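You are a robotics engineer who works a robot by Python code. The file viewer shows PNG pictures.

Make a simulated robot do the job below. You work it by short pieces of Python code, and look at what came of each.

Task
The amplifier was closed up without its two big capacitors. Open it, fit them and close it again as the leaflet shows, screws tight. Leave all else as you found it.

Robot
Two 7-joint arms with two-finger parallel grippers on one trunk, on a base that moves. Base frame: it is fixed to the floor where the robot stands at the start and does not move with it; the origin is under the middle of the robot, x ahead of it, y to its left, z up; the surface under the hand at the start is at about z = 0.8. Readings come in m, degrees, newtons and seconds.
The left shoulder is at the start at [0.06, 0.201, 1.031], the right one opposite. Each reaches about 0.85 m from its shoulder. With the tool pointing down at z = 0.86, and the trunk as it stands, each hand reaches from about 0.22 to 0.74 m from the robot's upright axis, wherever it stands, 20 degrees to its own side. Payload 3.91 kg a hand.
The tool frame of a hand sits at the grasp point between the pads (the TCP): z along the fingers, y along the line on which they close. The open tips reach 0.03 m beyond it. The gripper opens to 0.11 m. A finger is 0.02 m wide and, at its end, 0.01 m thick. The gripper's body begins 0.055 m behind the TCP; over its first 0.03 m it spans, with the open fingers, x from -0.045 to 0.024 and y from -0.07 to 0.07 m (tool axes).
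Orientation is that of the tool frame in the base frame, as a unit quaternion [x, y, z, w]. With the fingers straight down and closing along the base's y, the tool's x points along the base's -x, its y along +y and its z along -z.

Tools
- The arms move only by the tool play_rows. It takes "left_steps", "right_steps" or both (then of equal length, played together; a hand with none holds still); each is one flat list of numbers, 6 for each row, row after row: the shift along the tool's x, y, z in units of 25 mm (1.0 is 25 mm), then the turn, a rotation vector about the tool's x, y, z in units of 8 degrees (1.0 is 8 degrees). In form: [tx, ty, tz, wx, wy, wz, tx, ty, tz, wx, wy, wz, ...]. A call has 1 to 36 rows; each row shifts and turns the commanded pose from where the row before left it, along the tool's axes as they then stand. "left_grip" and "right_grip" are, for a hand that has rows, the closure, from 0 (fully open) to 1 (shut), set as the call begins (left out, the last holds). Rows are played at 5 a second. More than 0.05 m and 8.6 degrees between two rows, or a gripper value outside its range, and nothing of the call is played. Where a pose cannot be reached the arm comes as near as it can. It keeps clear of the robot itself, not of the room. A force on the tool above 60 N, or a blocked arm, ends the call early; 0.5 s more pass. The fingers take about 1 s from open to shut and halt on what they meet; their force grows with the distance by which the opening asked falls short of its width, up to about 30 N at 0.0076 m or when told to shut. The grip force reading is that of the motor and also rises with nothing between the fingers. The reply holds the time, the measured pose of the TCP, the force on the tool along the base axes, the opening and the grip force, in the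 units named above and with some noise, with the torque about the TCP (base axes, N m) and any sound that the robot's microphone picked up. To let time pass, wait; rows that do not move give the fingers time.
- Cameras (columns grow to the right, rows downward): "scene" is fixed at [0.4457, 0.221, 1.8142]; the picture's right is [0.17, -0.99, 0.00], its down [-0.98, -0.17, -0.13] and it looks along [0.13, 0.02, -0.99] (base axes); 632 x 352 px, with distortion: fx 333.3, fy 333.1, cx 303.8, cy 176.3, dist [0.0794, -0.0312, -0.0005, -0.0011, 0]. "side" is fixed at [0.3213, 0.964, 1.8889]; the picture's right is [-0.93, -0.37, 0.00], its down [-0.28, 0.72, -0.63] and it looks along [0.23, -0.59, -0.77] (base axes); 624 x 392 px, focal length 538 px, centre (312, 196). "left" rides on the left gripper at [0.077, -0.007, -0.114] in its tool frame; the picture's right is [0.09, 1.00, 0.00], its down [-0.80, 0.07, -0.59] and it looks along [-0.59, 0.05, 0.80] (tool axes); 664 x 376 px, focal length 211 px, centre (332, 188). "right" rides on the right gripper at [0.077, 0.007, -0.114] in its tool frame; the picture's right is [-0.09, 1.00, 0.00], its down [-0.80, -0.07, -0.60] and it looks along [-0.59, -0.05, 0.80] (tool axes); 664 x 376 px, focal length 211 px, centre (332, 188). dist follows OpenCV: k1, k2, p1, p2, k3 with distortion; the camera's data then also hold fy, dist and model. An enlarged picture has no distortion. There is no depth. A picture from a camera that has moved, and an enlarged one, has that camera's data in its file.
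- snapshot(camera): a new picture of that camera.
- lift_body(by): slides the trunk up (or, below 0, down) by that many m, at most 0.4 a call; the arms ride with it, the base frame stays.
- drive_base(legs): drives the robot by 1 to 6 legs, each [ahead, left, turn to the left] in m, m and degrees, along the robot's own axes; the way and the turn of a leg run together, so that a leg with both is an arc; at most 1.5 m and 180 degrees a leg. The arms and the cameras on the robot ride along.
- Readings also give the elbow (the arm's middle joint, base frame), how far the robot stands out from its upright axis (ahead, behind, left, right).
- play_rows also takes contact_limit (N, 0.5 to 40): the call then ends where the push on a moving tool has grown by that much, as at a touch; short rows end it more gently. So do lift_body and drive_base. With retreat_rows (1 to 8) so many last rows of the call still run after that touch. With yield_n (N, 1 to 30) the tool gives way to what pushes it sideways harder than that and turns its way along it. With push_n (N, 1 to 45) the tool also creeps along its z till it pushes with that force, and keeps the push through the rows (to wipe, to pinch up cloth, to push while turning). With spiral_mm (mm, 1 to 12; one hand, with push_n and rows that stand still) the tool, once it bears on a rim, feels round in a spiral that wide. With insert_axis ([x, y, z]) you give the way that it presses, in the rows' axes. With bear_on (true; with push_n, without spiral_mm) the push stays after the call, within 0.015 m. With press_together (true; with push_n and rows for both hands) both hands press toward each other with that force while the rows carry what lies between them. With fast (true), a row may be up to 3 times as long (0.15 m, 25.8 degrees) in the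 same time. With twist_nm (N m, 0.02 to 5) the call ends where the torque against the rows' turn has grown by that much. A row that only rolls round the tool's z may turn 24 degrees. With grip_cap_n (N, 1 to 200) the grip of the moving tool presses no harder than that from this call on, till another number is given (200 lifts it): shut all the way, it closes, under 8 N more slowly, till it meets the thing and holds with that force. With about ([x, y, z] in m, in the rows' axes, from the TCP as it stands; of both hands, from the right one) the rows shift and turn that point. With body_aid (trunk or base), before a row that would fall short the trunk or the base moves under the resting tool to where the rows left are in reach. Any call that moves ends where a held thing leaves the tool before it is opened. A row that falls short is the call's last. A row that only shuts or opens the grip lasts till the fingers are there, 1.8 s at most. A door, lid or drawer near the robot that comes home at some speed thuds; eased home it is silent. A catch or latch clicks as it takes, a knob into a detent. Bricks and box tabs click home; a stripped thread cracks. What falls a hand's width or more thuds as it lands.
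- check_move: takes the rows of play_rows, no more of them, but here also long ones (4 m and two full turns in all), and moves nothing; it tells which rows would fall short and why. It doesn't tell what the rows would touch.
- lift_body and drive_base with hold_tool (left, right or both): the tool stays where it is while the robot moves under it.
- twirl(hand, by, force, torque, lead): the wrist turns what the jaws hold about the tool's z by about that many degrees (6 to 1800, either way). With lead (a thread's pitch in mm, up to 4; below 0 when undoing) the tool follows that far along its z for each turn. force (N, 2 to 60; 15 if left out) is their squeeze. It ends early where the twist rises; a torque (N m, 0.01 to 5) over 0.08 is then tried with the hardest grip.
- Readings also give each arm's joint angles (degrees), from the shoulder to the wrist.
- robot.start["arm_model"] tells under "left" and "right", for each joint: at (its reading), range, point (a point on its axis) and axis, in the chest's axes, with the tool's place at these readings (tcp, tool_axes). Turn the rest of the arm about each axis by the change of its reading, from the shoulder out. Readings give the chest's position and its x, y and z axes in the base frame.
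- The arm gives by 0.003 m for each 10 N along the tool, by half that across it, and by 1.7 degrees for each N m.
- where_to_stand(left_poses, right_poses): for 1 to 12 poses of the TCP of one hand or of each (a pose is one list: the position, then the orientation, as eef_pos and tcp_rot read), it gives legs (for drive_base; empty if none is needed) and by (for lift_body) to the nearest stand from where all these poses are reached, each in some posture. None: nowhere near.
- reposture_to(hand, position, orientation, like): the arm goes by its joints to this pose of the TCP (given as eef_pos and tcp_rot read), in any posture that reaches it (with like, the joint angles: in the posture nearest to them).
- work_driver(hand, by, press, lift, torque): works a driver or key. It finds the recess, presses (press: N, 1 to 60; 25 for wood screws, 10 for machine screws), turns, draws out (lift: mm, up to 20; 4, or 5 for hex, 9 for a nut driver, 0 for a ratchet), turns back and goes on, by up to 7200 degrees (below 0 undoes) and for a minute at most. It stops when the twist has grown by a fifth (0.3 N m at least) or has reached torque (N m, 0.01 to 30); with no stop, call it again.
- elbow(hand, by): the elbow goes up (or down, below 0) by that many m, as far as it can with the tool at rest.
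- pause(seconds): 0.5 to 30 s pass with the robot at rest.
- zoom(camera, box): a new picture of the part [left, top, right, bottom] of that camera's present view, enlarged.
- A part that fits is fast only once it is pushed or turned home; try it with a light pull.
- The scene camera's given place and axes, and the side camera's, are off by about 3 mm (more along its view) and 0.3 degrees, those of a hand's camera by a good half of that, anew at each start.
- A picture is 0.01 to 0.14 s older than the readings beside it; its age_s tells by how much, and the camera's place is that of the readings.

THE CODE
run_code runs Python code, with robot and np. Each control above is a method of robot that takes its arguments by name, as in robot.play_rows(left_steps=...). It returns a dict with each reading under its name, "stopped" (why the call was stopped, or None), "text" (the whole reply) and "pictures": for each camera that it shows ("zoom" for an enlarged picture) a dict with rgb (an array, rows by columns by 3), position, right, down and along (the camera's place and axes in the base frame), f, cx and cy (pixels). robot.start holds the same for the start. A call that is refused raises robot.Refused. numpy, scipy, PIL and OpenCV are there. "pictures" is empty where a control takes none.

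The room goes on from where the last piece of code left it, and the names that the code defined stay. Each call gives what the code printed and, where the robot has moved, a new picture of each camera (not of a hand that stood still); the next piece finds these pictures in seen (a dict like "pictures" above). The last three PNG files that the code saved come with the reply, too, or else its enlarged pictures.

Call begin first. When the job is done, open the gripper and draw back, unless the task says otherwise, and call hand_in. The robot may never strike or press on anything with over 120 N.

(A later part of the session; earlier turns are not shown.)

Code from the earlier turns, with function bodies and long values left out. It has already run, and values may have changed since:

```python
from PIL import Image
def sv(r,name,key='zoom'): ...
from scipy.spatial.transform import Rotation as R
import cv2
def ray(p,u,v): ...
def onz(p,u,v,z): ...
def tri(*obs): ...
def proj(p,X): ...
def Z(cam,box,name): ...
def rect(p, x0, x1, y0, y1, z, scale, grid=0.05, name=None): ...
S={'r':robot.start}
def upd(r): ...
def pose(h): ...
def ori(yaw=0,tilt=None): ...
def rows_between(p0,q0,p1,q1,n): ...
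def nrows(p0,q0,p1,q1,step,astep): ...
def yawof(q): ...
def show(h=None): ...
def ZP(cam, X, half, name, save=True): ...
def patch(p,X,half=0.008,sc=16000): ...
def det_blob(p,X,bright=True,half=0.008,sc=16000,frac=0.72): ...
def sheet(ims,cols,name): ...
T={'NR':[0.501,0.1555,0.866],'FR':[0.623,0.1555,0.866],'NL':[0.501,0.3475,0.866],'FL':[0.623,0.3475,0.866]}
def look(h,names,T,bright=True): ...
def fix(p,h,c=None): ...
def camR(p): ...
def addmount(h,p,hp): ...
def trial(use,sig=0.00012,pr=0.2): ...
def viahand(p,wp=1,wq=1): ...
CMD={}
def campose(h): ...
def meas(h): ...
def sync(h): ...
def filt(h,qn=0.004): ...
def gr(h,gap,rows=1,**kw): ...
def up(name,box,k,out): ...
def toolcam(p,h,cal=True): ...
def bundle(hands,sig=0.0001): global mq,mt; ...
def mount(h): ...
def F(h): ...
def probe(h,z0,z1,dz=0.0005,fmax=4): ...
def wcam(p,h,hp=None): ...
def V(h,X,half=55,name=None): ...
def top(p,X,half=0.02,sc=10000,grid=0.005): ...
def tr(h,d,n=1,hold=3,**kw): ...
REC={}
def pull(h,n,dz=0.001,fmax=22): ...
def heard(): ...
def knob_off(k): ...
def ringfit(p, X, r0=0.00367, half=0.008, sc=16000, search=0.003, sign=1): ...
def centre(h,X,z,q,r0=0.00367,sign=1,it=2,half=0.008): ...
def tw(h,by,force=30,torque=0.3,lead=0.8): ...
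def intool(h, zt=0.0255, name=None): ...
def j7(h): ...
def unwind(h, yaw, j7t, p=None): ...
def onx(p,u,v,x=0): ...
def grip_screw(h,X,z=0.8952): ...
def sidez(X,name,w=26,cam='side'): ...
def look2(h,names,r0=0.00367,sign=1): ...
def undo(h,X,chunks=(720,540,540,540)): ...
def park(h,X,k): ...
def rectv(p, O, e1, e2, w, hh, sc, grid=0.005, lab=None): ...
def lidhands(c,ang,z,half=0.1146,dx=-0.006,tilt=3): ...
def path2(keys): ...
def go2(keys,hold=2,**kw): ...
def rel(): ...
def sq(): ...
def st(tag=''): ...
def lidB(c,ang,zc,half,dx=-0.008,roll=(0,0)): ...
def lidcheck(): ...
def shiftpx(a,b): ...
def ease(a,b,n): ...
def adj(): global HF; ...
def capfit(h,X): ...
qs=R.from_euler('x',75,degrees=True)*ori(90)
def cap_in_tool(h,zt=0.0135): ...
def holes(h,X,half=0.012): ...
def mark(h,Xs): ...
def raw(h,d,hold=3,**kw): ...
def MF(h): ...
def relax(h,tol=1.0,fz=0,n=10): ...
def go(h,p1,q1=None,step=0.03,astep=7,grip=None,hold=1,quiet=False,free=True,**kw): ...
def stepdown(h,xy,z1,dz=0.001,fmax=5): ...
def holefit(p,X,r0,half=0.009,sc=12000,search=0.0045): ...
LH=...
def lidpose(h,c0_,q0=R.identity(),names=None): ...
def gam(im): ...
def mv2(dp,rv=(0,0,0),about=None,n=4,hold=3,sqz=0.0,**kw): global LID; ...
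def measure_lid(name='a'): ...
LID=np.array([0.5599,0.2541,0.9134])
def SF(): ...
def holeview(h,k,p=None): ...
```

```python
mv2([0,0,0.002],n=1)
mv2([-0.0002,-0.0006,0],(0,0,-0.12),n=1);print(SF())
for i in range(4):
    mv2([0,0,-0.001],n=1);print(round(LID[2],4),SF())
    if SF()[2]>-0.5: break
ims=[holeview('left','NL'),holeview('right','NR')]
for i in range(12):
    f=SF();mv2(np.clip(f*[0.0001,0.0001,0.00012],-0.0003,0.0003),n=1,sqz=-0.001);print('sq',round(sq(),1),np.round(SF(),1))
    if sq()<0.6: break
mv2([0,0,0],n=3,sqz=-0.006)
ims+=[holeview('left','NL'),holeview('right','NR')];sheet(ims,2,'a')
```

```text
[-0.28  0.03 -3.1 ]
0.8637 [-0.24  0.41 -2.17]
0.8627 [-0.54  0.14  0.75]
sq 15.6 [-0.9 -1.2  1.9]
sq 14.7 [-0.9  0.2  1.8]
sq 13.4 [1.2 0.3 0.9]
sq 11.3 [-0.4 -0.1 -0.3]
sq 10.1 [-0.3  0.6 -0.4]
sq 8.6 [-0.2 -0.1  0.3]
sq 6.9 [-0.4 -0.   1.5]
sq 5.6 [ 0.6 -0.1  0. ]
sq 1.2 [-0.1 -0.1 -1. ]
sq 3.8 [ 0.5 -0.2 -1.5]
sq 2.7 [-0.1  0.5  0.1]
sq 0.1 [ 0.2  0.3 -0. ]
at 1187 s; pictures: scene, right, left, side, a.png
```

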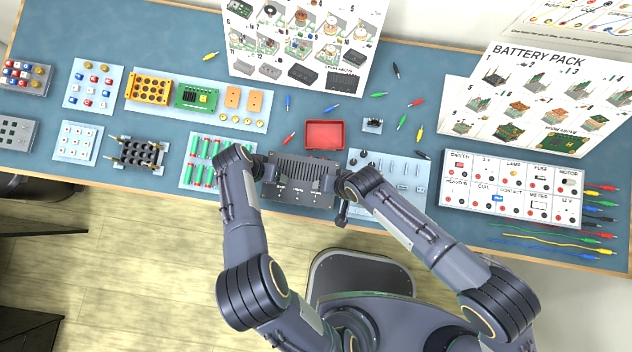

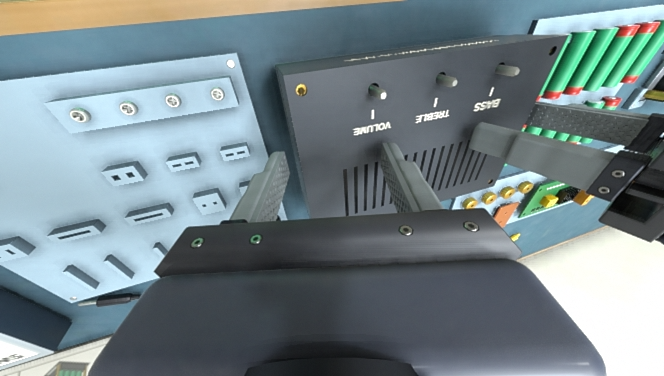

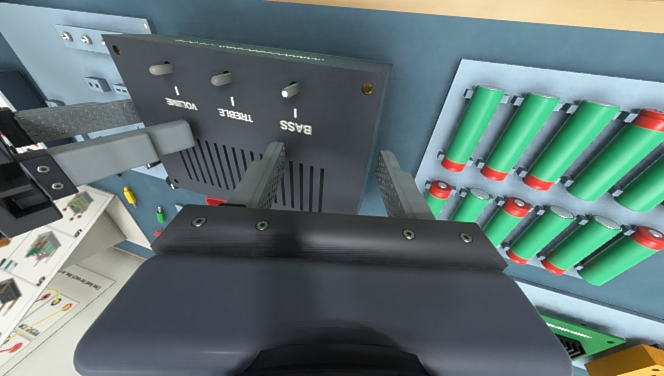

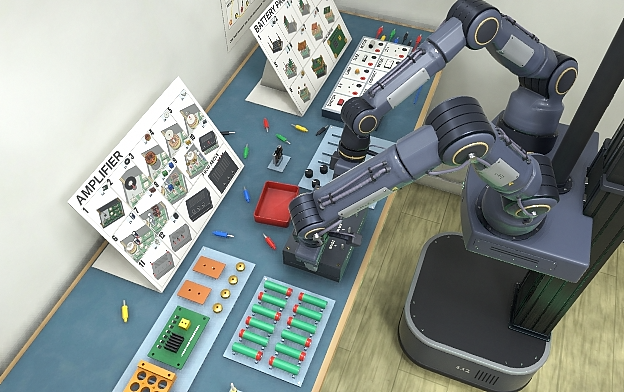

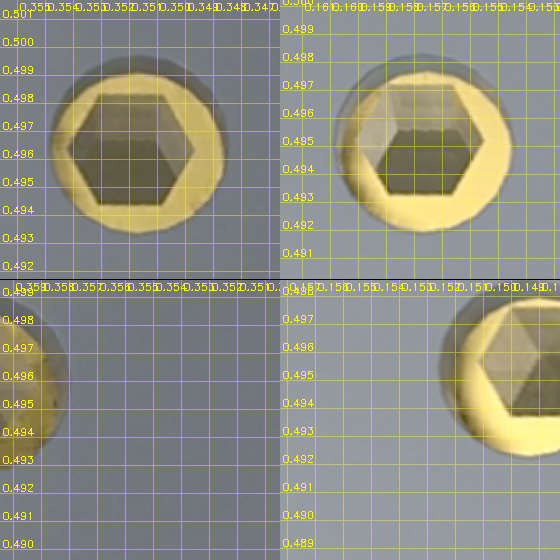

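```python
sync('left');sync('right')
mv2([0,0,0.07],n=6,hold=1)
go('right',[0.55,0.0,0.99],ori(0),quiet=True);go('right',[0.50,-0.25,1.0],ori(0),quiet=True)
go('left',[0.56,0.33,0.96],ori(0),grip=1-0.02/0.11)
NOM={k:np.array([0.5587,0.2531,0.8649])+LH[k][0] for k in LH}
def holecheck(h,k):
    X=NOM[k];go(h,[X[0]+0.0767,X[1]+(0.0068 if h=='left' else -0.0068),0.92],ori(0),hold=2,quiet=True)
    return holeview(h,k)
ims=[holecheck('left',k) for k in ('FL','FR','NR','NL')];sheet([ims[0],ims[1],ims[3],ims[2]],2,'a');show('left')
```

```text
left [0.5605 0.3306 0.9606] ypr [-0.1 -0.5  0.1] F [-0.8, 0.3, 0.4] T [0.0, 0.0, 0.02] gap 0.0198 gf 0.1 | t 1193.8 
left [0.5742 0.357  0.919 ] ypr [ 0.1  0.  -0.1] F [0.1, -0.1, 0.0] T [-0.02, 0.01, 0.0] gap 0.0198 gf 0.2 | t 1201.4
at 1201 s; pictures: scene, right, left, side, a.png
```

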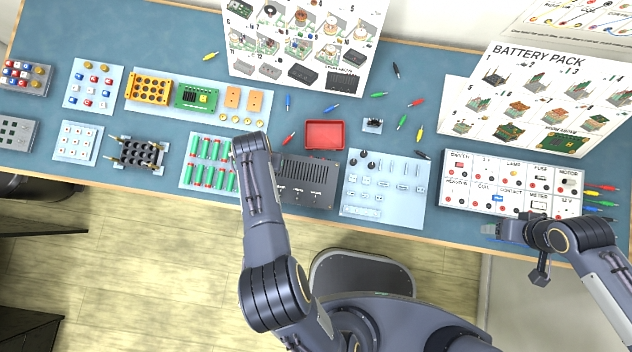

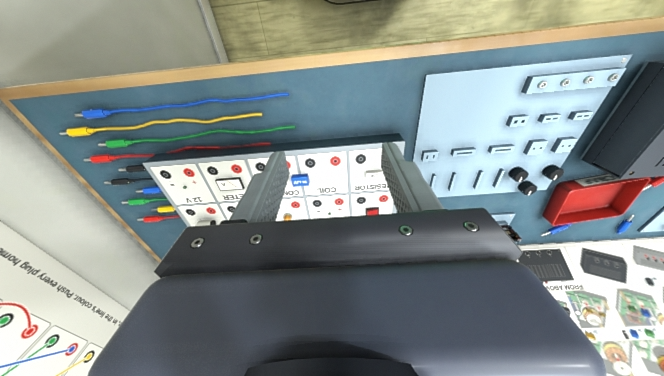

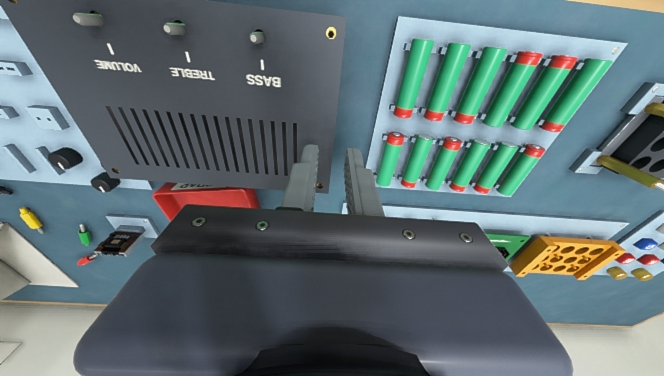

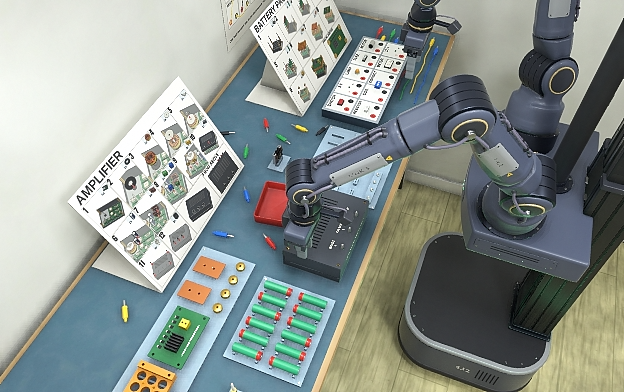

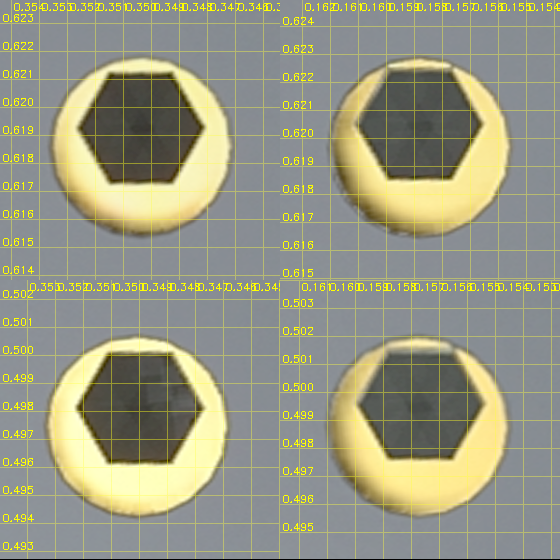

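```python
go('left',[0.475,0.2531,0.92],ori(0),grip=1.0,quiet=True);go('left',[0.475,0.2531,0.905],ori(0),hold=2,quiet=True)
r=go('left',[0.475,0.2531,0.882],step=0.004,contact_limit=3)
def lidoff():
    # BASS tick on the lid against the BASS shaft's tip, both in one picture
    p=V('left',[0.51,0.303,0.87])
    A=patch(p,np.array([0.5205,0.3031,0.8649]),0.008,16000);g=cv2.GaussianBlur(A.astype(np.float32).mean(2),(0,0),1.2)
    return p,A
p,A=lidoff();B=patch(p,np.array([0.5037,0.3031,0.879]),0.008,16000);sheet([A,B],2,'a');Image.fromarray(p['rgb']).save('b.png')
```

```text
left [0.4738 0.2545 0.8819] ypr [-0.3  0.1 -0.1] F [1.1, 1.3, 0.1] T [0.02, -0.01, 0.01] gap 0.0 gf 23.8 | t 1205.2
at 1205 s; pictures: scene, left, side, a.png, b.png
```

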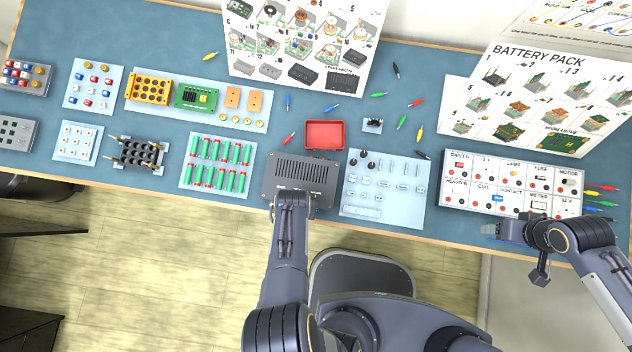

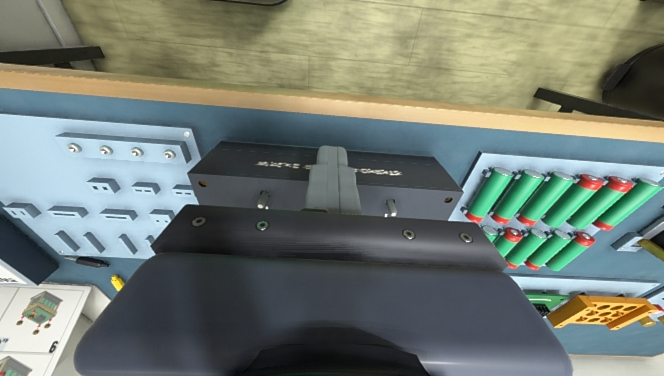

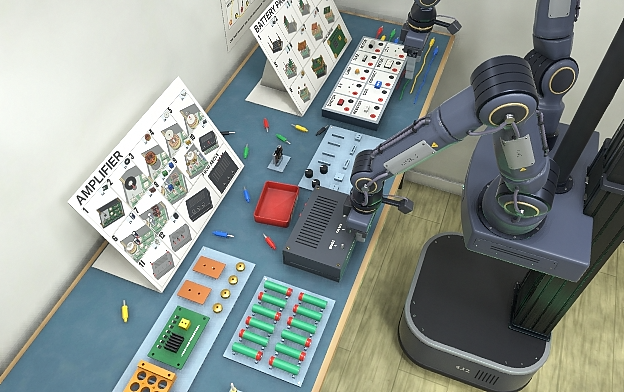

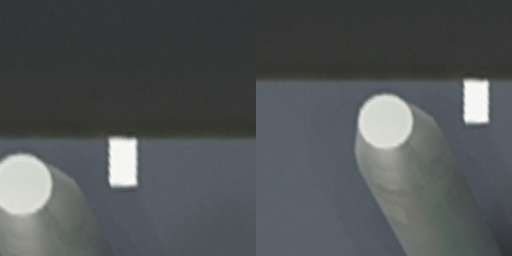

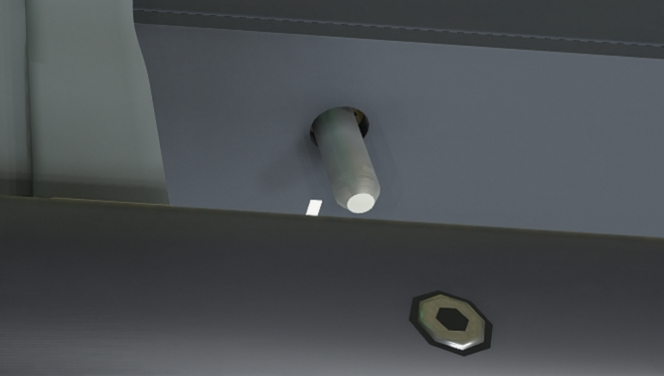

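```python
def lidoff():
    p=V('left',[0.51,0.303,0.87]);X=np.array([0.5175,0.3031,0.8649]);A=patch(p,X,0.008,16000).astype(np.float32).mean(2)
    col=A[:,113:133].mean(1);thr=(col.max()+np.median(col[200:]))/2;i=np.where(col>thr)[0].max();v=i+(col[i]-thr)/(col[i]-col[i+1])
    xt=X[0]+0.008-(v+.5)/16000
    W,im,r,s=ringfit(p,np.array([0.5040,0.3031,0.879]),0.00165,search=0.0025);return (xt-W[0])*1e3
d0=lidoff();print(d0);x=0.475
for dx in [0.001]*2+[0.0003]*16:
    x+=dx;go('left',[x,0.2531,0.882],hold=2,quiet=True,free=False);d=lidoff()-d0;print(round(x,4),round(d,2),MF('left'))
    if d>0.5 or MF('left')[0]<-4: break
go('left',[0.472,0.2531,0.882],quiet=True,free=False);print('after',lidoff()-d0);go('left',[0.472,0.2531,0.93],quiet=True)
gr('left',0.02)
ims=[holecheck('left',k) for k in ('NL','FL','FR','NR')];sheet([ims[1],ims[2],ims[0],ims[3]],2,'a')
```

```text
12.757862776517914
0.476 -0.05 [ 0.42 -0.16 -0.22]
0.477 0.01 [-0.02 -0.23  0.09]
0.4773 -0.02 [-0.23  0.19  0.25]
0.4776 -0.05 [-0.23 -0.06  0.01]
0.4779 -0.03 [-0.61  0.49  0.09]
0.4782 -0.04 [-0.2  -0.08  0.31]
0.4785 -0.05 [0.45 0.02 0.13]
0.4788 -0.02 [-0.22  0.35 -0.08]
0.4791 0.33 [-0.94  0.06  0.18]
0.4794 0.53 [-1.21  0.08  0.15]
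after -1.732861250639095
at 1221 s; pictures: scene, left, side, a.png
```

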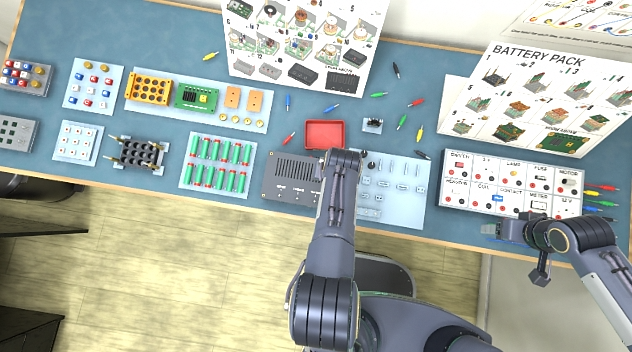

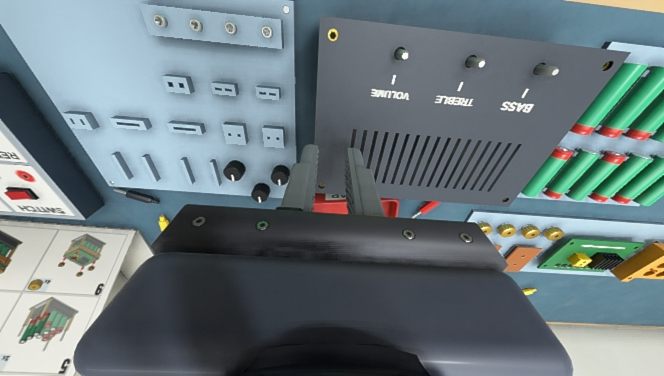

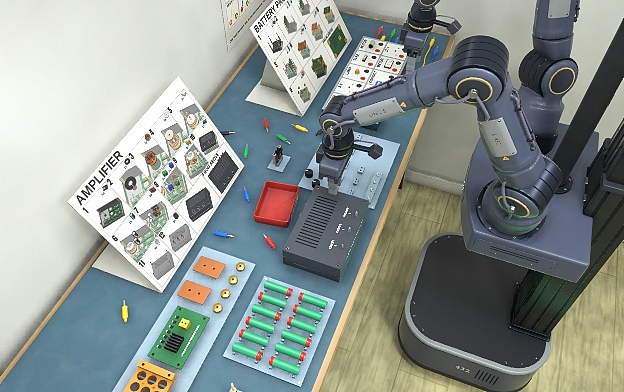

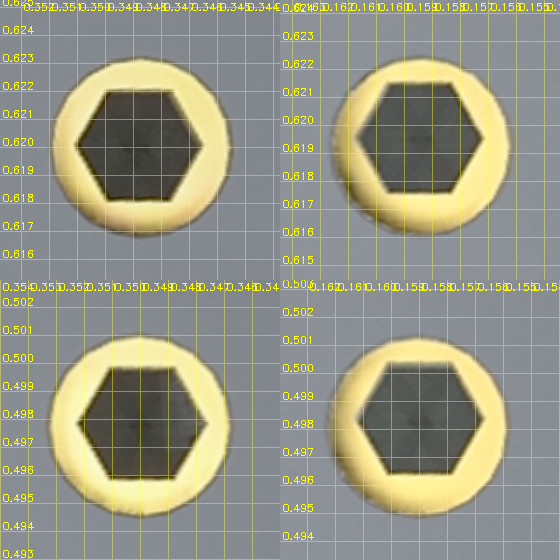

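```python
ZH0=0.8193
def touchz(h,z0,z1,dz=0.0005,f=1.6):
    c=CMD[h][0].copy();go(h,[c[0],c[1],z0],step=0.003,quiet=True,free=False,contact_limit=4)
    z=CMD[h][0][2]
    while z>z1:
        z-=dz;go(h,[c[0],c[1],z],hold=2,quiet=True,free=False)
        if MF(h)[2]>f: break
    zc=z+MF(h)[2]*0.00033;print('touch at',round(zc,4),MF(h));return zc
def pick_screw(h,k):
    X=np.array([T[k][0],T[k][1],ZH0]);gr(h,0.018)
    go(h,[X[0],X[1],0.925],ori(0),quiet=True);go(h,[X[0],X[1],0.875],ori(0),quiet=True);go(h,[X[0],X[1],0.86],ori(0),quiet=True,hold=2)
    X,ims=centre(h,X,0.852,ori(0),r0=0.00362)
    go(h,[X[0],X[1],0.85],quiet=True,free=False)
    zc=touchz(h,0.8475,0.840)
    go(h,[X[0],X[1],zc+0.0008],hold=2,quiet=True,free=False)
    d,im=intool(h,zt=0.0262)
    if abs(d[0])>0.0005 or abs(d[1])>0.0008:
        c=CMD[h][0];go(h,c+CMD[h][1].apply([d[0],d[1],0]),hold=2,quiet=True,free=False);d,im=intool(h,zt=0.0262)
    gr(h,0,4);show(h)
    tr(h,[0,0,0.012],n=6,contact_limit=5,hold=0);tr(h,[0,0,0.015],n=2,hold=2);show(h)
    d2,im2=intool(h,zt=0.0262,name='b');sheet(ims+[im,im2],4,'a');return d
d=pick_screw('left','H0')
```

```text
seen [0.5018 0.1027 0.8193] off mm [-0.23  0.8 ] r 3.65 score 8.0
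seen [0.502  0.1027 0.8193] off mm [0.25 0.  ] r 3.65 score 8.2
touch at 0.8456 [-0.26  0.39  1.82]
ring in tool [ 0.95  0.17 26.2 ] r 3.59 score 8.3
ring in tool [-0.66  0.42 26.2 ] r 3.62 score 8.7
left [0.5006 0.1031 0.8469] ypr [0.  0.2 0.1] F [0.0, -1.3, 0.6] T [-0.01, 0.02, 0.0] gap 0.0075 gf 29.9 | t 1234.1 
left [0.5017 0.1028 0.8726] ypr [-0.1  0.2  0.1] F [-0.1, -0.3, -0.9] T [0.04, 0.02, 0.0] gap 0.0072 gf 30.0 | t 1236.7 
ring in tool [-1.28  0.25 26.2 ] r 3.7 score 2.3
at 1237 s; pictures: scene, left, side, b.png, a.png
```

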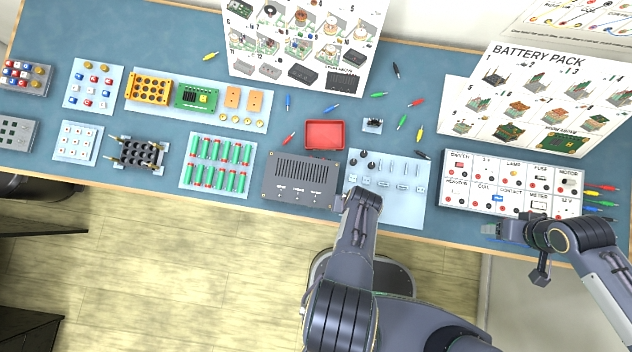

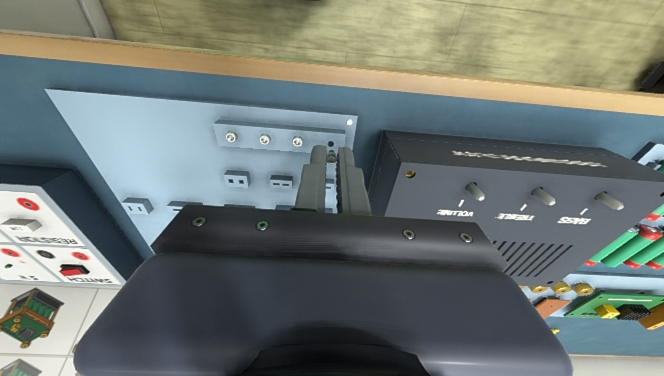

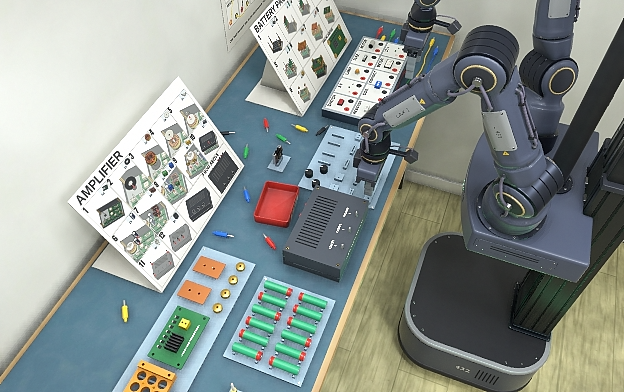

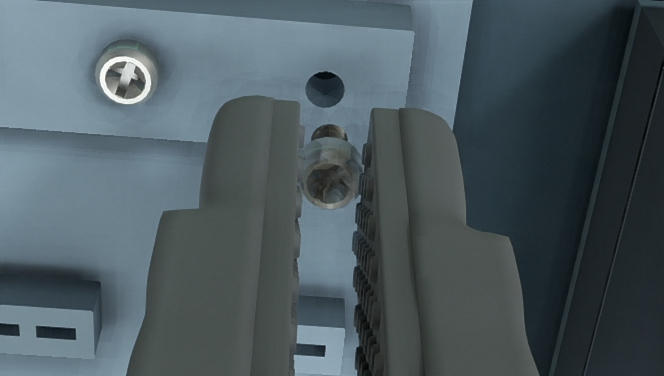

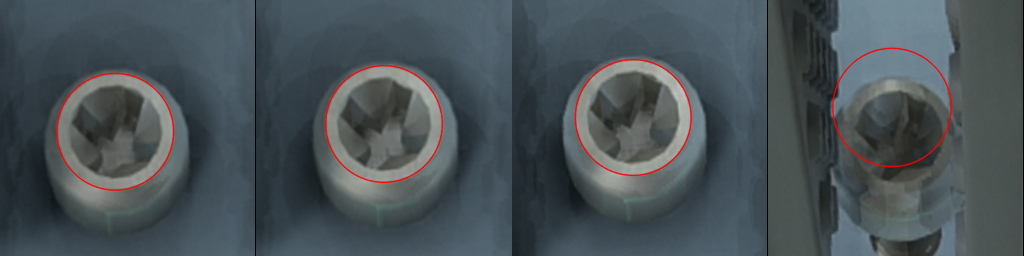

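```python
def sideview(name='a',back=True):
    c=CMD['left'][0];go('left',[c[0],c[1],0.95],quiet=True);go('left',[0.58,0.20,1.0],ori(0),hold=2,quiet=True)
    go('right',[0.56,-0.12,1.04],ori(45),grip=0,quiet=True)
    go('right',[0.58,0.085,1.01],qs,hold=2,quiet=True);filt('right',0.1)
    c=CMD['left'][0];p=V('right',c-[0,0,0.03],55)
    Image.fromarray(rectv(p,[c[0]-0.015,c[1],c[2]-0.045],[1,0,0],[0,0,1],0.03,0.025,24000,0.001)).save(name+'.png');print(c,p['position'])
    if back: go('right',[0.56,-0.12,1.04],ori(45),quiet=True);go('right',[0.50,-0.28,1.0],ori(0),quiet=True)
sideview()
```

```text
[0.58   0.2003 1.0001] [ 0.5739 -0.0437  0.9635]
at 1250 s; pictures: scene, right, left, side, a.png
```

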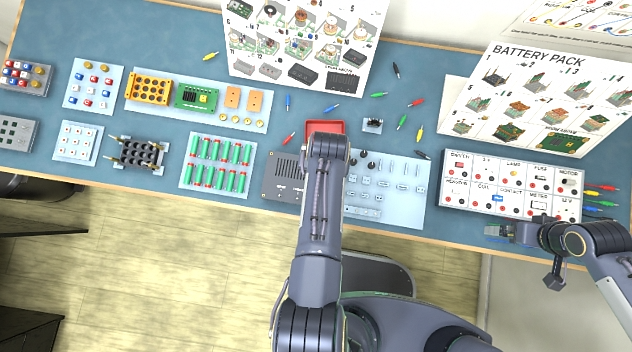

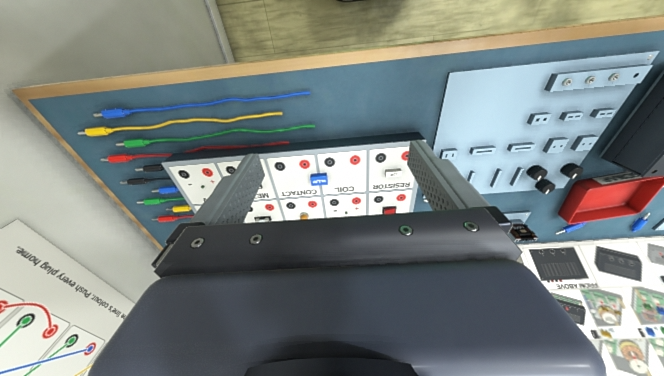

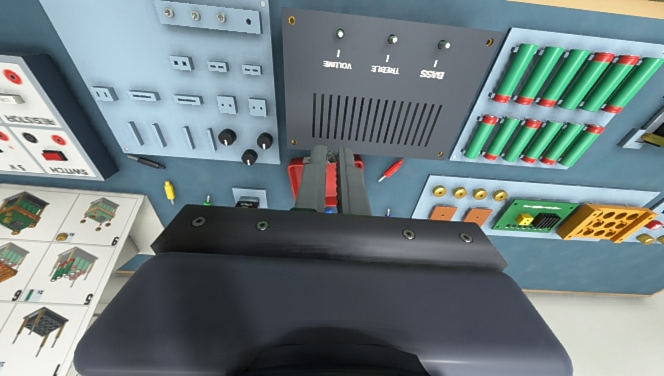

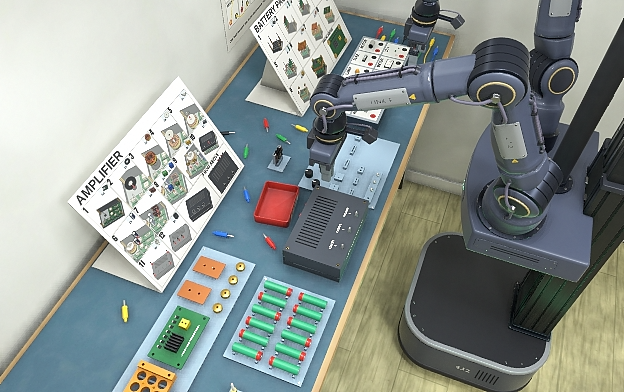

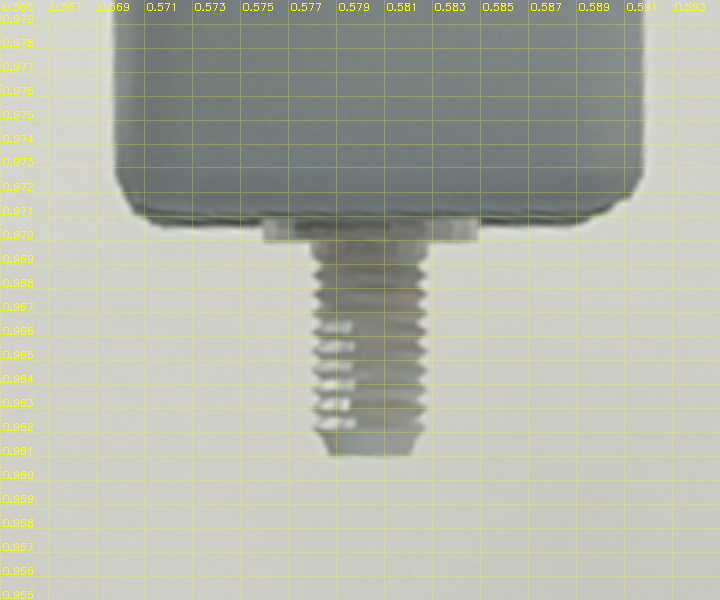

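```python
def over_hole(h,k,yaw):
    X=NOM[k].copy();c=CMD[h][0]
    go(h,[c[0],c[1],max(c[2],0.935)],quiet=True);go(h,[X[0],X[1],0.94],ori(yaw/2),quiet=True);go(h,[X[0],X[1],0.94],ori(yaw),quiet=True);go(h,[X[0],X[1],0.928],ori(yaw),hold=2,quiet=True)
    ims=[]
    for z in (0.921,0.9175):
        go(h,[X[0],X[1],z],ori(yaw),hold=2,quiet=True,free=False);W,im,s=holefit(V(h,X),X,0.0031,search=0.003);ims.append(im)
        print('hole',W,'off',np.round((W-CMD[h][0])[:2]*1e3,2),round(s,1));X=W
    sheet(ims,2,'a');V(h,X,55,'b');print(S['r'][h+'_joint angles']);return X
X=over_hole('left','NL',125)
```

```text
hole [0.4976 0.3498 0.8649] off [-0.13  0.73] 7.7
hole [0.4979 0.3488 0.8649] off [ 0.31 -1.04] 7.7
[-11.7, 27.8, -55.2, 100.1, 9.0, 50.5, 82.1]
at 1257 s; pictures: scene, left, side, a.png, b.png
```

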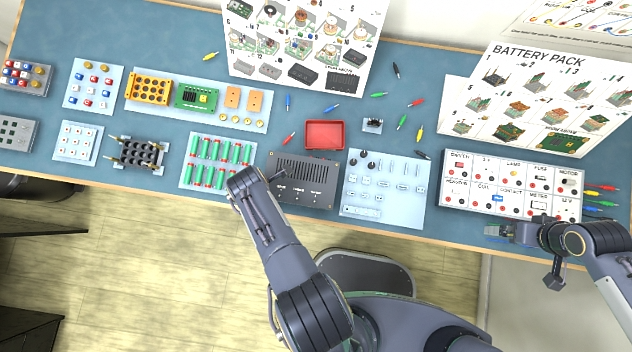

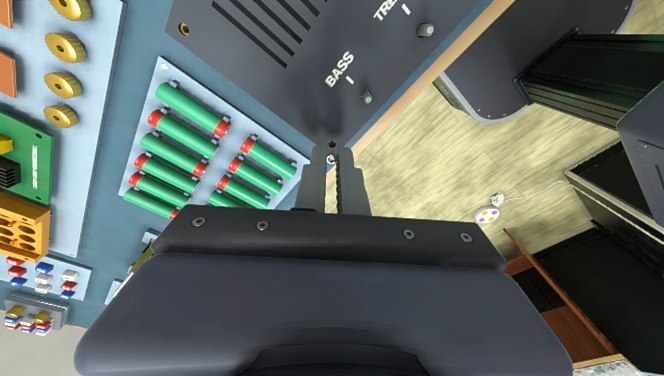

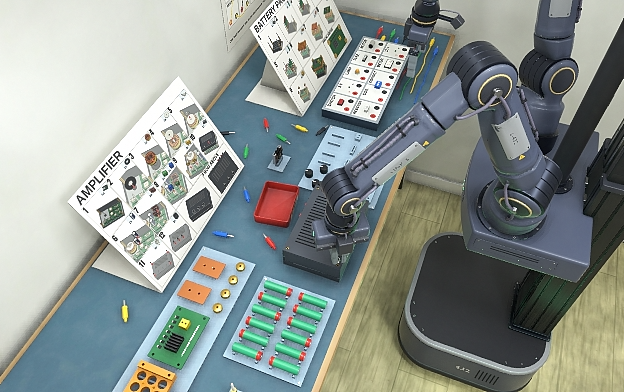

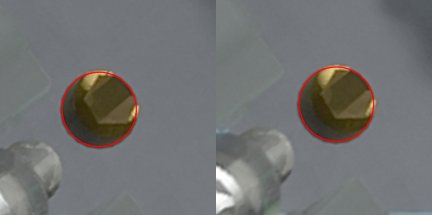

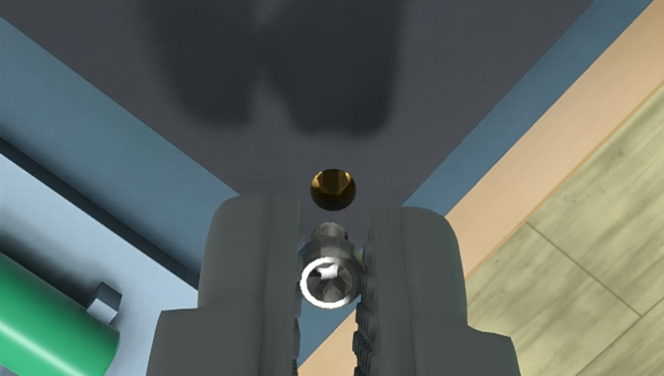

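```python
go('left',[0.4978,0.3491,0.908],step=0.004,hold=2,free=False,contact_limit=3,quiet=True)
stepdown('left',[0.4978,0.3491],0.896,fmax=2.0);V('left',X,55,'b');
```

```text
0.907 [0.4978 0.3483 0.9062] [-0.11  0.41  0.  ] []
0.906 [0.4977 0.3507 0.9048] [-0.09 -0.19 -0.03] []
0.905 [0.4974 0.3494 0.9052] [-0.3  -0.02 -0.59] []
0.904 [0.4977 0.3501 0.9036] [-0.01 -0.29  0.12] []
0.903 [0.4982 0.35   0.9029] [-0.33 -0.19 -0.34] []
0.902 [0.4965 0.3491 0.9024] [ 0.11 -0.09 -0.26] []
0.901 [0.4978 0.3489 0.9   ] [ 0.3  -0.55 -0.18] []
0.9 [0.4976 0.3493 0.8985] [-0.43 -0.19 -0.39] []
0.899 [0.4976 0.3493 0.8985] [-1.18 -0.89 -0.88] []
0.898 [0.4977 0.3494 0.8985] [-3.19 -1.51  4.53] []
at 1267 s; pictures: scene, left, side, b.png
```

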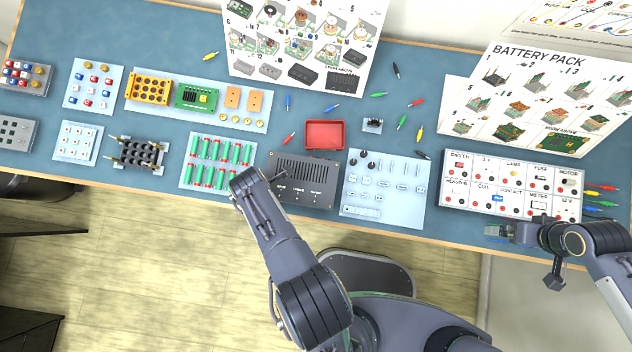

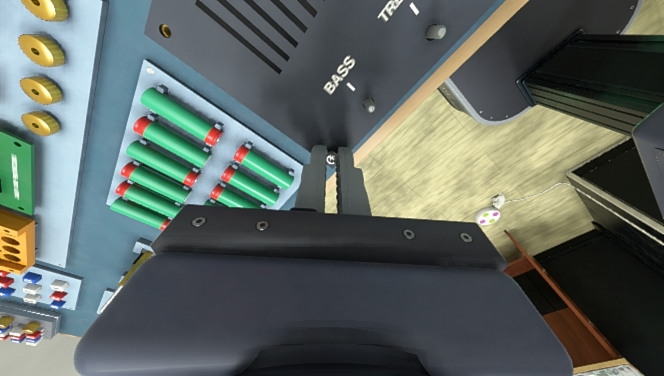

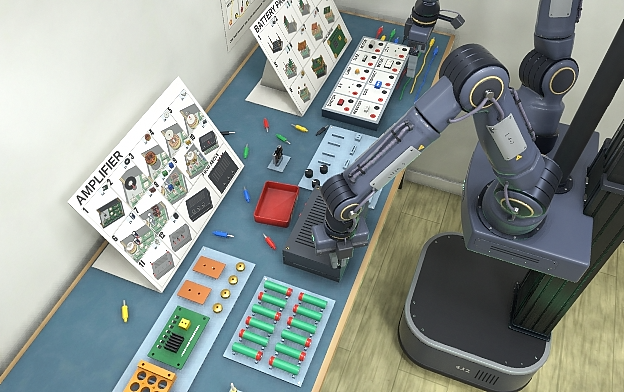

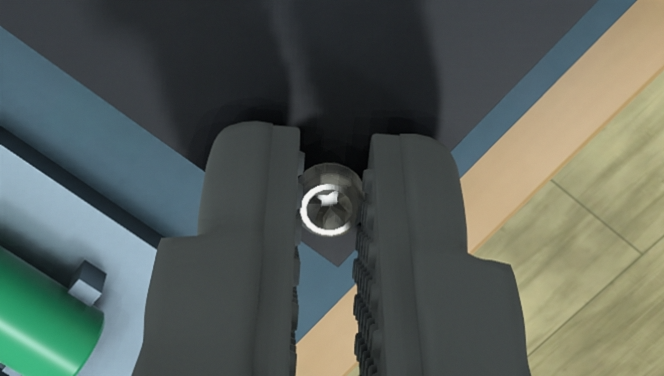

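```python
def roll(h,deg,lead=0.8,per=12,hold=3,**kw):
    n=int(np.ceil(abs(deg)/per));d=deg/n;dz=lead*1e-3*d/360
    r=upd(robot.play_rows(**{h+'_steps':[0.0,0.0,float(dz/0.025),0.0,0.0,float(d/8)]*n+[0.0]*6*hold},**kw))
    p,q=CMD[h];CMD[h]=(p+q.apply([0,0,dz*n]),q*R.from_rotvec([0,0,np.radians(deg)]))
    if r['stopped']: sync(h)
    print('roll',deg,MF(h),S['r'][h+'_ft_torque'],pose(h)[0],heard(),r['stopped'] or '');return r
def start_thread(h,deg=216):
    relax(h,tol=1.1,fz=2.5,n=3)
    for i in range(3): roll(h,deg/3,per=8)
    z0=pose(h)[0][2]
    for i in range(4):
        raw(h,[0,0,0.0007]);print('pull',MF(h),pose(h)[0][2],heard())
        if MF(h)[2]<-2: break
    ok=MF(h)[2]<-2;raw(h,[0,0,-0.0007*(1 if ok else i+1)]);print('caught' if ok else 'NOT caught',MF(h));return ok
ok=start_thread('left');V('left',X,55,'b');
```

```text
relax [-1.09 -0.43  2.06] []
roll 72.0 [ 2.68 -0.29  1.49] [-0.02, -0.12, 0.0] [0.4977 0.3492 0.8984] [] 
roll 72.0 [3.12 0.03 2.22] [-0.02, -0.12, 0.0] [0.4976 0.3492 0.8982] [] 
roll 72.0 [ 3.56 -0.19 -0.45] [-0.05, -0.07, -0.02] [0.4975 0.349  0.8981] [] 
pull [ 3.7  -0.53 -0.21] 0.8981 []
pull [ 4.46 -0.77 -2.88] 0.8981 []
caught [ 3.74 -0.53 -3.03]
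at 1278 s; pictures: scene, left, side, b.png
```

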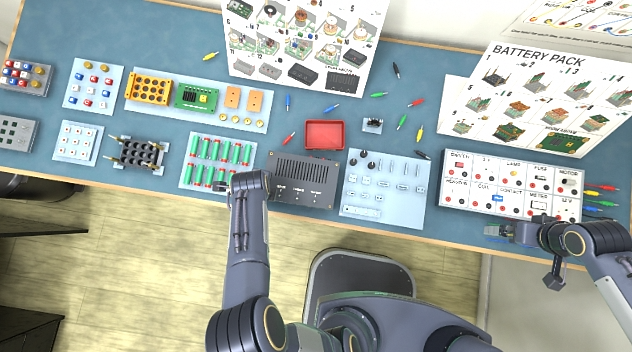

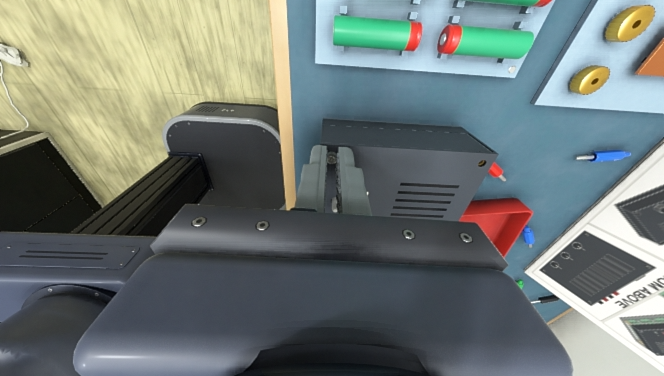

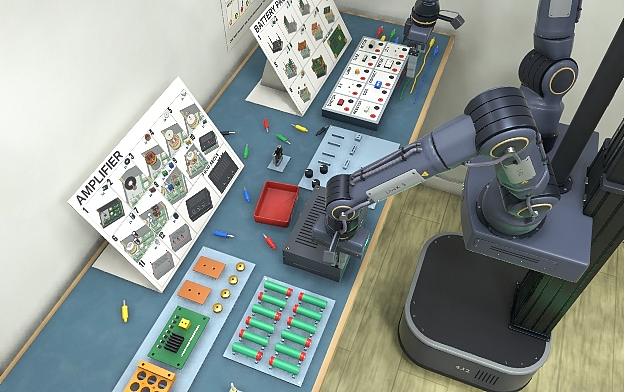

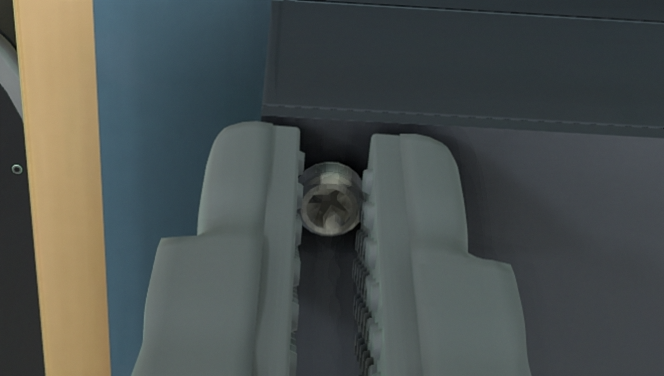

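```python
relax('left',tol=1.2,n=4)
r=tw('left',900,force=25,torque=0.08,lead=0.8)
d,im=intool('left',zt=0.0262,name='b');Image.fromarray(im).save('a.png');print(j7('left'))
```

```text
relax [ 0.95 -0.78  1.7 ] []
relax [ 1.31 -0.92 -0.23] []
relax [ 0.75 -1.1  -0.17] []
['stops so far: 1', 'fingers rolled: 900.0', 'strokes: 6'] | stopped: None
left [0.4978 0.3476 0.8974] ypr [-91.6   0.2  -0.2] F [0.4, -0.6, -1.0] T [0.02, -0.01, 0.02] gap 0.0141 gf 0.0 | t 1337.0 
ring in tool [ 1.39 -0.18 26.21] r 3.64 score 6.8
-107.3
at 1337 s; pictures: scene, left, side, b.png, a.png
```

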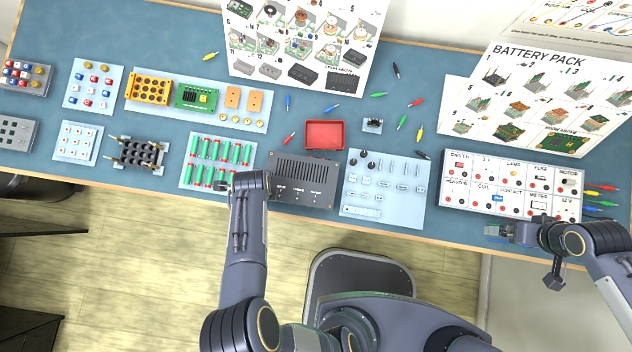

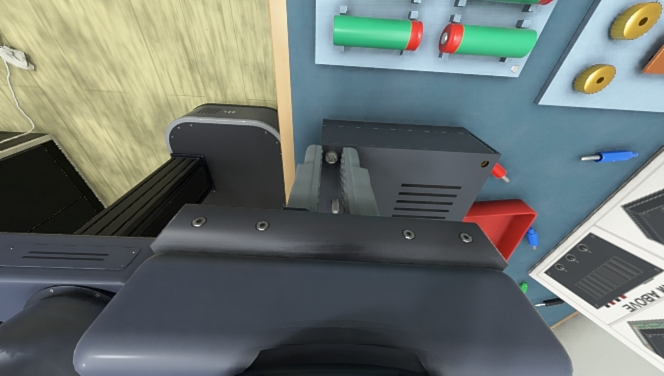

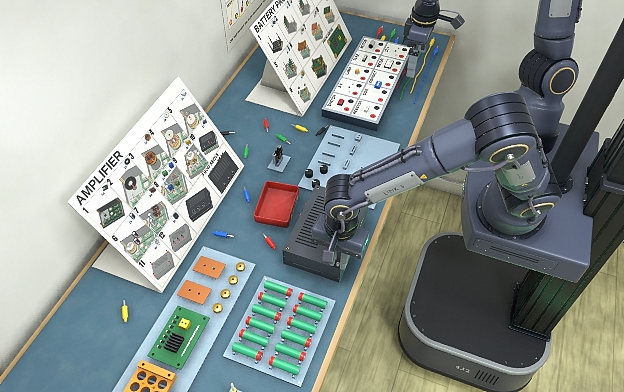

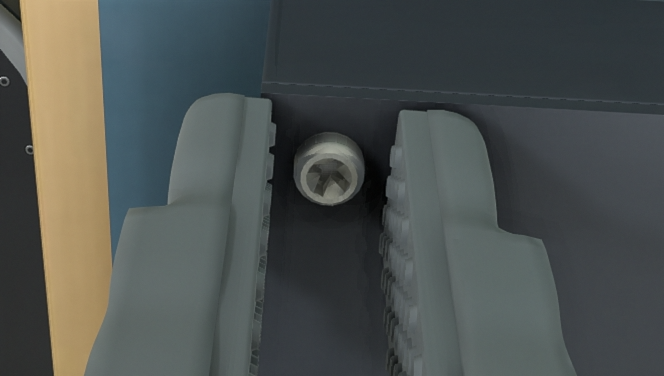

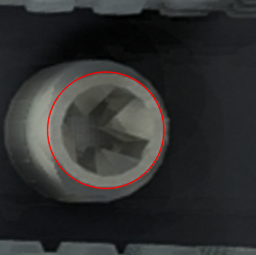

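```python
TURN={'NL':1116}
def leave(h):
    gr(h,0.018);c=CMD[h][0];go(h,[c[0],c[1],0.935],quiet=True);unwind(h,0,0)
leave('left')
d=pick_screw('left','H1');Image.open('b.png').save('c.png')
X=over_hole('left','FR',115)
```

```text
left [0.4983 0.3479 0.934 ] ypr [ 0.2 -0.   0.1] F [0.5, -0.1, 0.1] T [0.02, 0.02, -0.03] gap 0.0187 gf 0.1 | t 1340.6 
seen [0.5015 0.0728 0.8193] off mm [-0.42 -1.08] r 3.62 score 8.4
seen [0.5009 0.073  0.8193] off mm [-0.62  0.16] r 3.59 score 8.9
touch at 0.8451 [-0.87 -0.45  1.75]
ring in tool [ 0.69 -1.16 26.2 ] r 3.59 score 8.0
ring in tool [-0.55  0.34 26.2 ] r 3.59 score 9.3
left [0.4994 0.0729 0.8465] ypr [ 0.1  0.1 -0.1] F [-0.2, 0.4, 0.8] T [-0.01, 0.01, 0.01] gap 0.0075 gf 29.4 | t 1356.0 
left [0.4996 0.0722 0.8734] ypr [ 0.1  0.  -0.1] F [-0.6, -0.4, -0.3] T [0.0, 0.0, -0.01] gap 0.0075 gf 29.9 | t 1358.7 
ring in tool [-0.84 -0.33 26.2 ] r 3.75 score 3.2
hole [0.6198 0.1556 0.8649] off [ 0.13 -1.46] 7.7
hole [0.6192 0.155  0.8649] off [-0.58 -0.69] 7.7
[-17.9, 38.0, -27.9, 88.2, -3.9, 55.5, 112.4]
at 1367 s; pictures: scene, left, side, c.png, a.png, b.png
```

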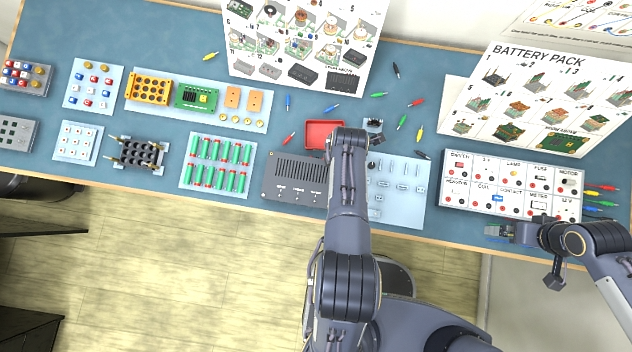

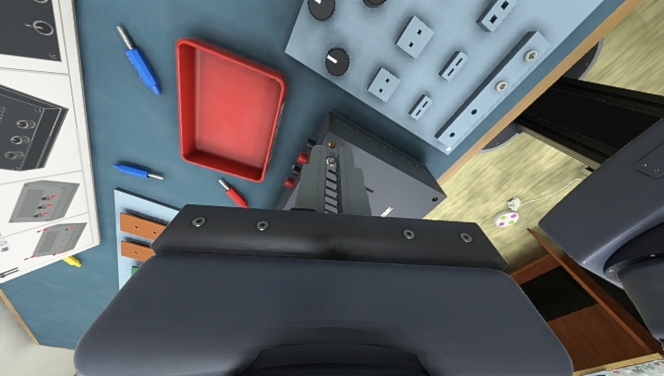

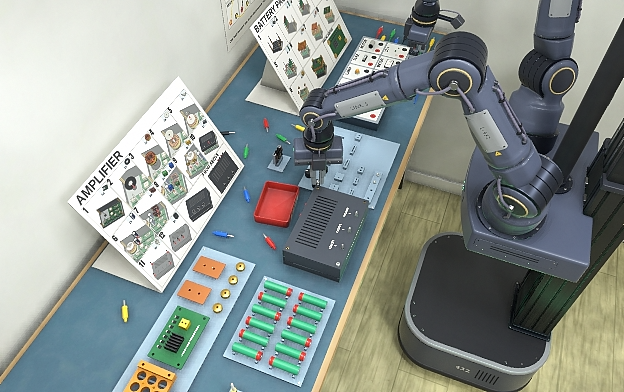

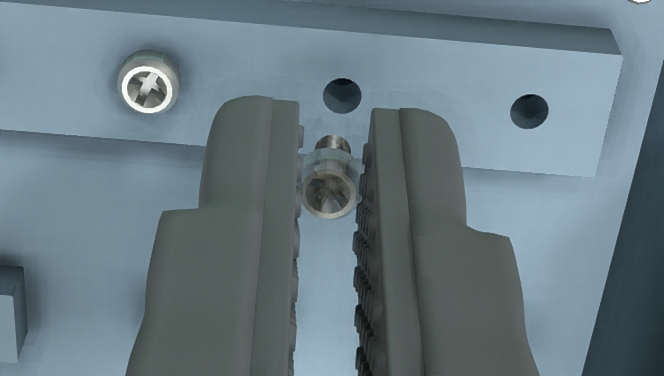

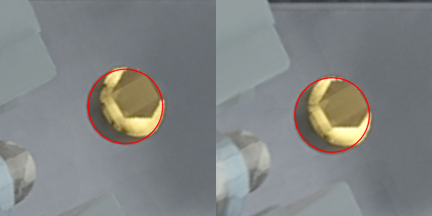

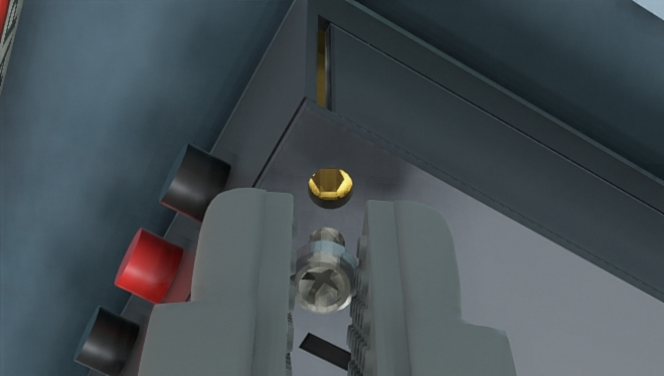

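```python
OFFS=np.array([-0.0008,0,0])
def roll(h,deg,lead=0.8,per=8,hold=3,**kw):
    n=int(np.ceil(abs(deg)/per));d=deg/n;dz=lead*1e-3*d/360;dq=R.from_rotvec([0,0,np.radians(d)])
    t=OFFS-dq.apply(OFFS)+[0,0,dz]
    r=upd(robot.play_rows(**{h+'_steps':[float(x) for x in list(t/0.025)+[0,0,d/8]]*n+[0.0]*6*hold},**kw))
    p,q=CMD[h]
    for i in range(n): p=p+q.apply(t);q=q*dq
    CMD[h]=(p,q)
    if r['stopped']: sync(h)
    print('roll',deg,MF(h),S['r'][h+'_ft_torque'],pose(h)[0],heard(),r['stopped'] or '');return r
def start_thread(h,deg=216):
    relax(h,tol=1.1,fz=2.5,n=3)
    for i in range(3):
        roll(h,deg/3);f=MF(h)
        if np.hypot(*f[:2])>2: raw(h,[f[0]*0.00012,f[1]*0.00012,0])
    for i in range(5):
        raw(h,[0,0,0.0007]);print('pull',MF(h),pose(h)[0][2],heard())
        if MF(h)[2]<-2.2: break
    ok=MF(h)[2]<-2.2;raw(h,[0,0,-0.0007*(1.5 if ok else i+1)]);print('caught' if ok else 'NOT caught',MF(h));return ok
def set_in(h,X):
    tg=X-CMD[h][1].apply(OFFS)
    go(h,[tg[0],tg[1],0.907],step=0.004,hold=2,free=False,contact_limit=3,quiet=True)
    stepdown(h,tg,0.895,fmax=1.8);V(h,X,55,'b')
    return CMD[h][0][2]<0.8997
if set_in('left',np.array([0.6193,0.1551,0.8649])):
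    ok=start_thread('left');V('left',X,55,'c')
```

```text
0.906 [0.6206 0.1561 0.907 ] [-0.16 -0.08  0.22] []
0.905 [0.6204 0.1563 0.9066] [-0.1   0.18 -0.08] []
0.904 [0.6206 0.1556 0.904 ] [ 0.2  -0.18 -0.46] []
0.903 [0.6205 0.1552 0.9032] [-0.07  0.33 -0.46] []
0.902 [0.6197 0.1543 0.9018] [0.14 0.37 0.05] []
0.901 [0.6194 0.1551 0.9016] [0.17 0.15 0.34] []
0.9 [0.6209 0.1563 0.9018] [-0.01  0.34 -0.32] []
0.899 [0.6203 0.1553 0.8997] [0.16 0.41 0.03] []
0.898 [0.6202 0.1553 0.8996] [0.71 3.09 1.42] []
0.897 [0.6202 0.1553 0.8996] [1.15 1.99 3.37] []
relax [-0.71  1.05  3.77] []
relax [-1.05  0.97  3.97] []
relax [-0.36  1.08  1.81] []
roll 72.0 [-0.01  0.35 -0.78] [0.03, 0.0, -0.03] [0.6181 0.1561 0.8989] [] 
roll 72.0 [-0.24  2.99  2.23] [0.09, 0.03, -0.03] [0.6169 0.1575 0.8994] [] 
roll 72.0 [ 2.57  2.69 -0.41] [0.09, -0.07, 0.02] [0.619  0.1587 0.8996] [] 
pull [ 2.36  2.81 -2.41] 0.8996 []
caught [0.33 3.02 1.74]
at 1391 s; pictures: scene, left, side, b.png, c.png
```

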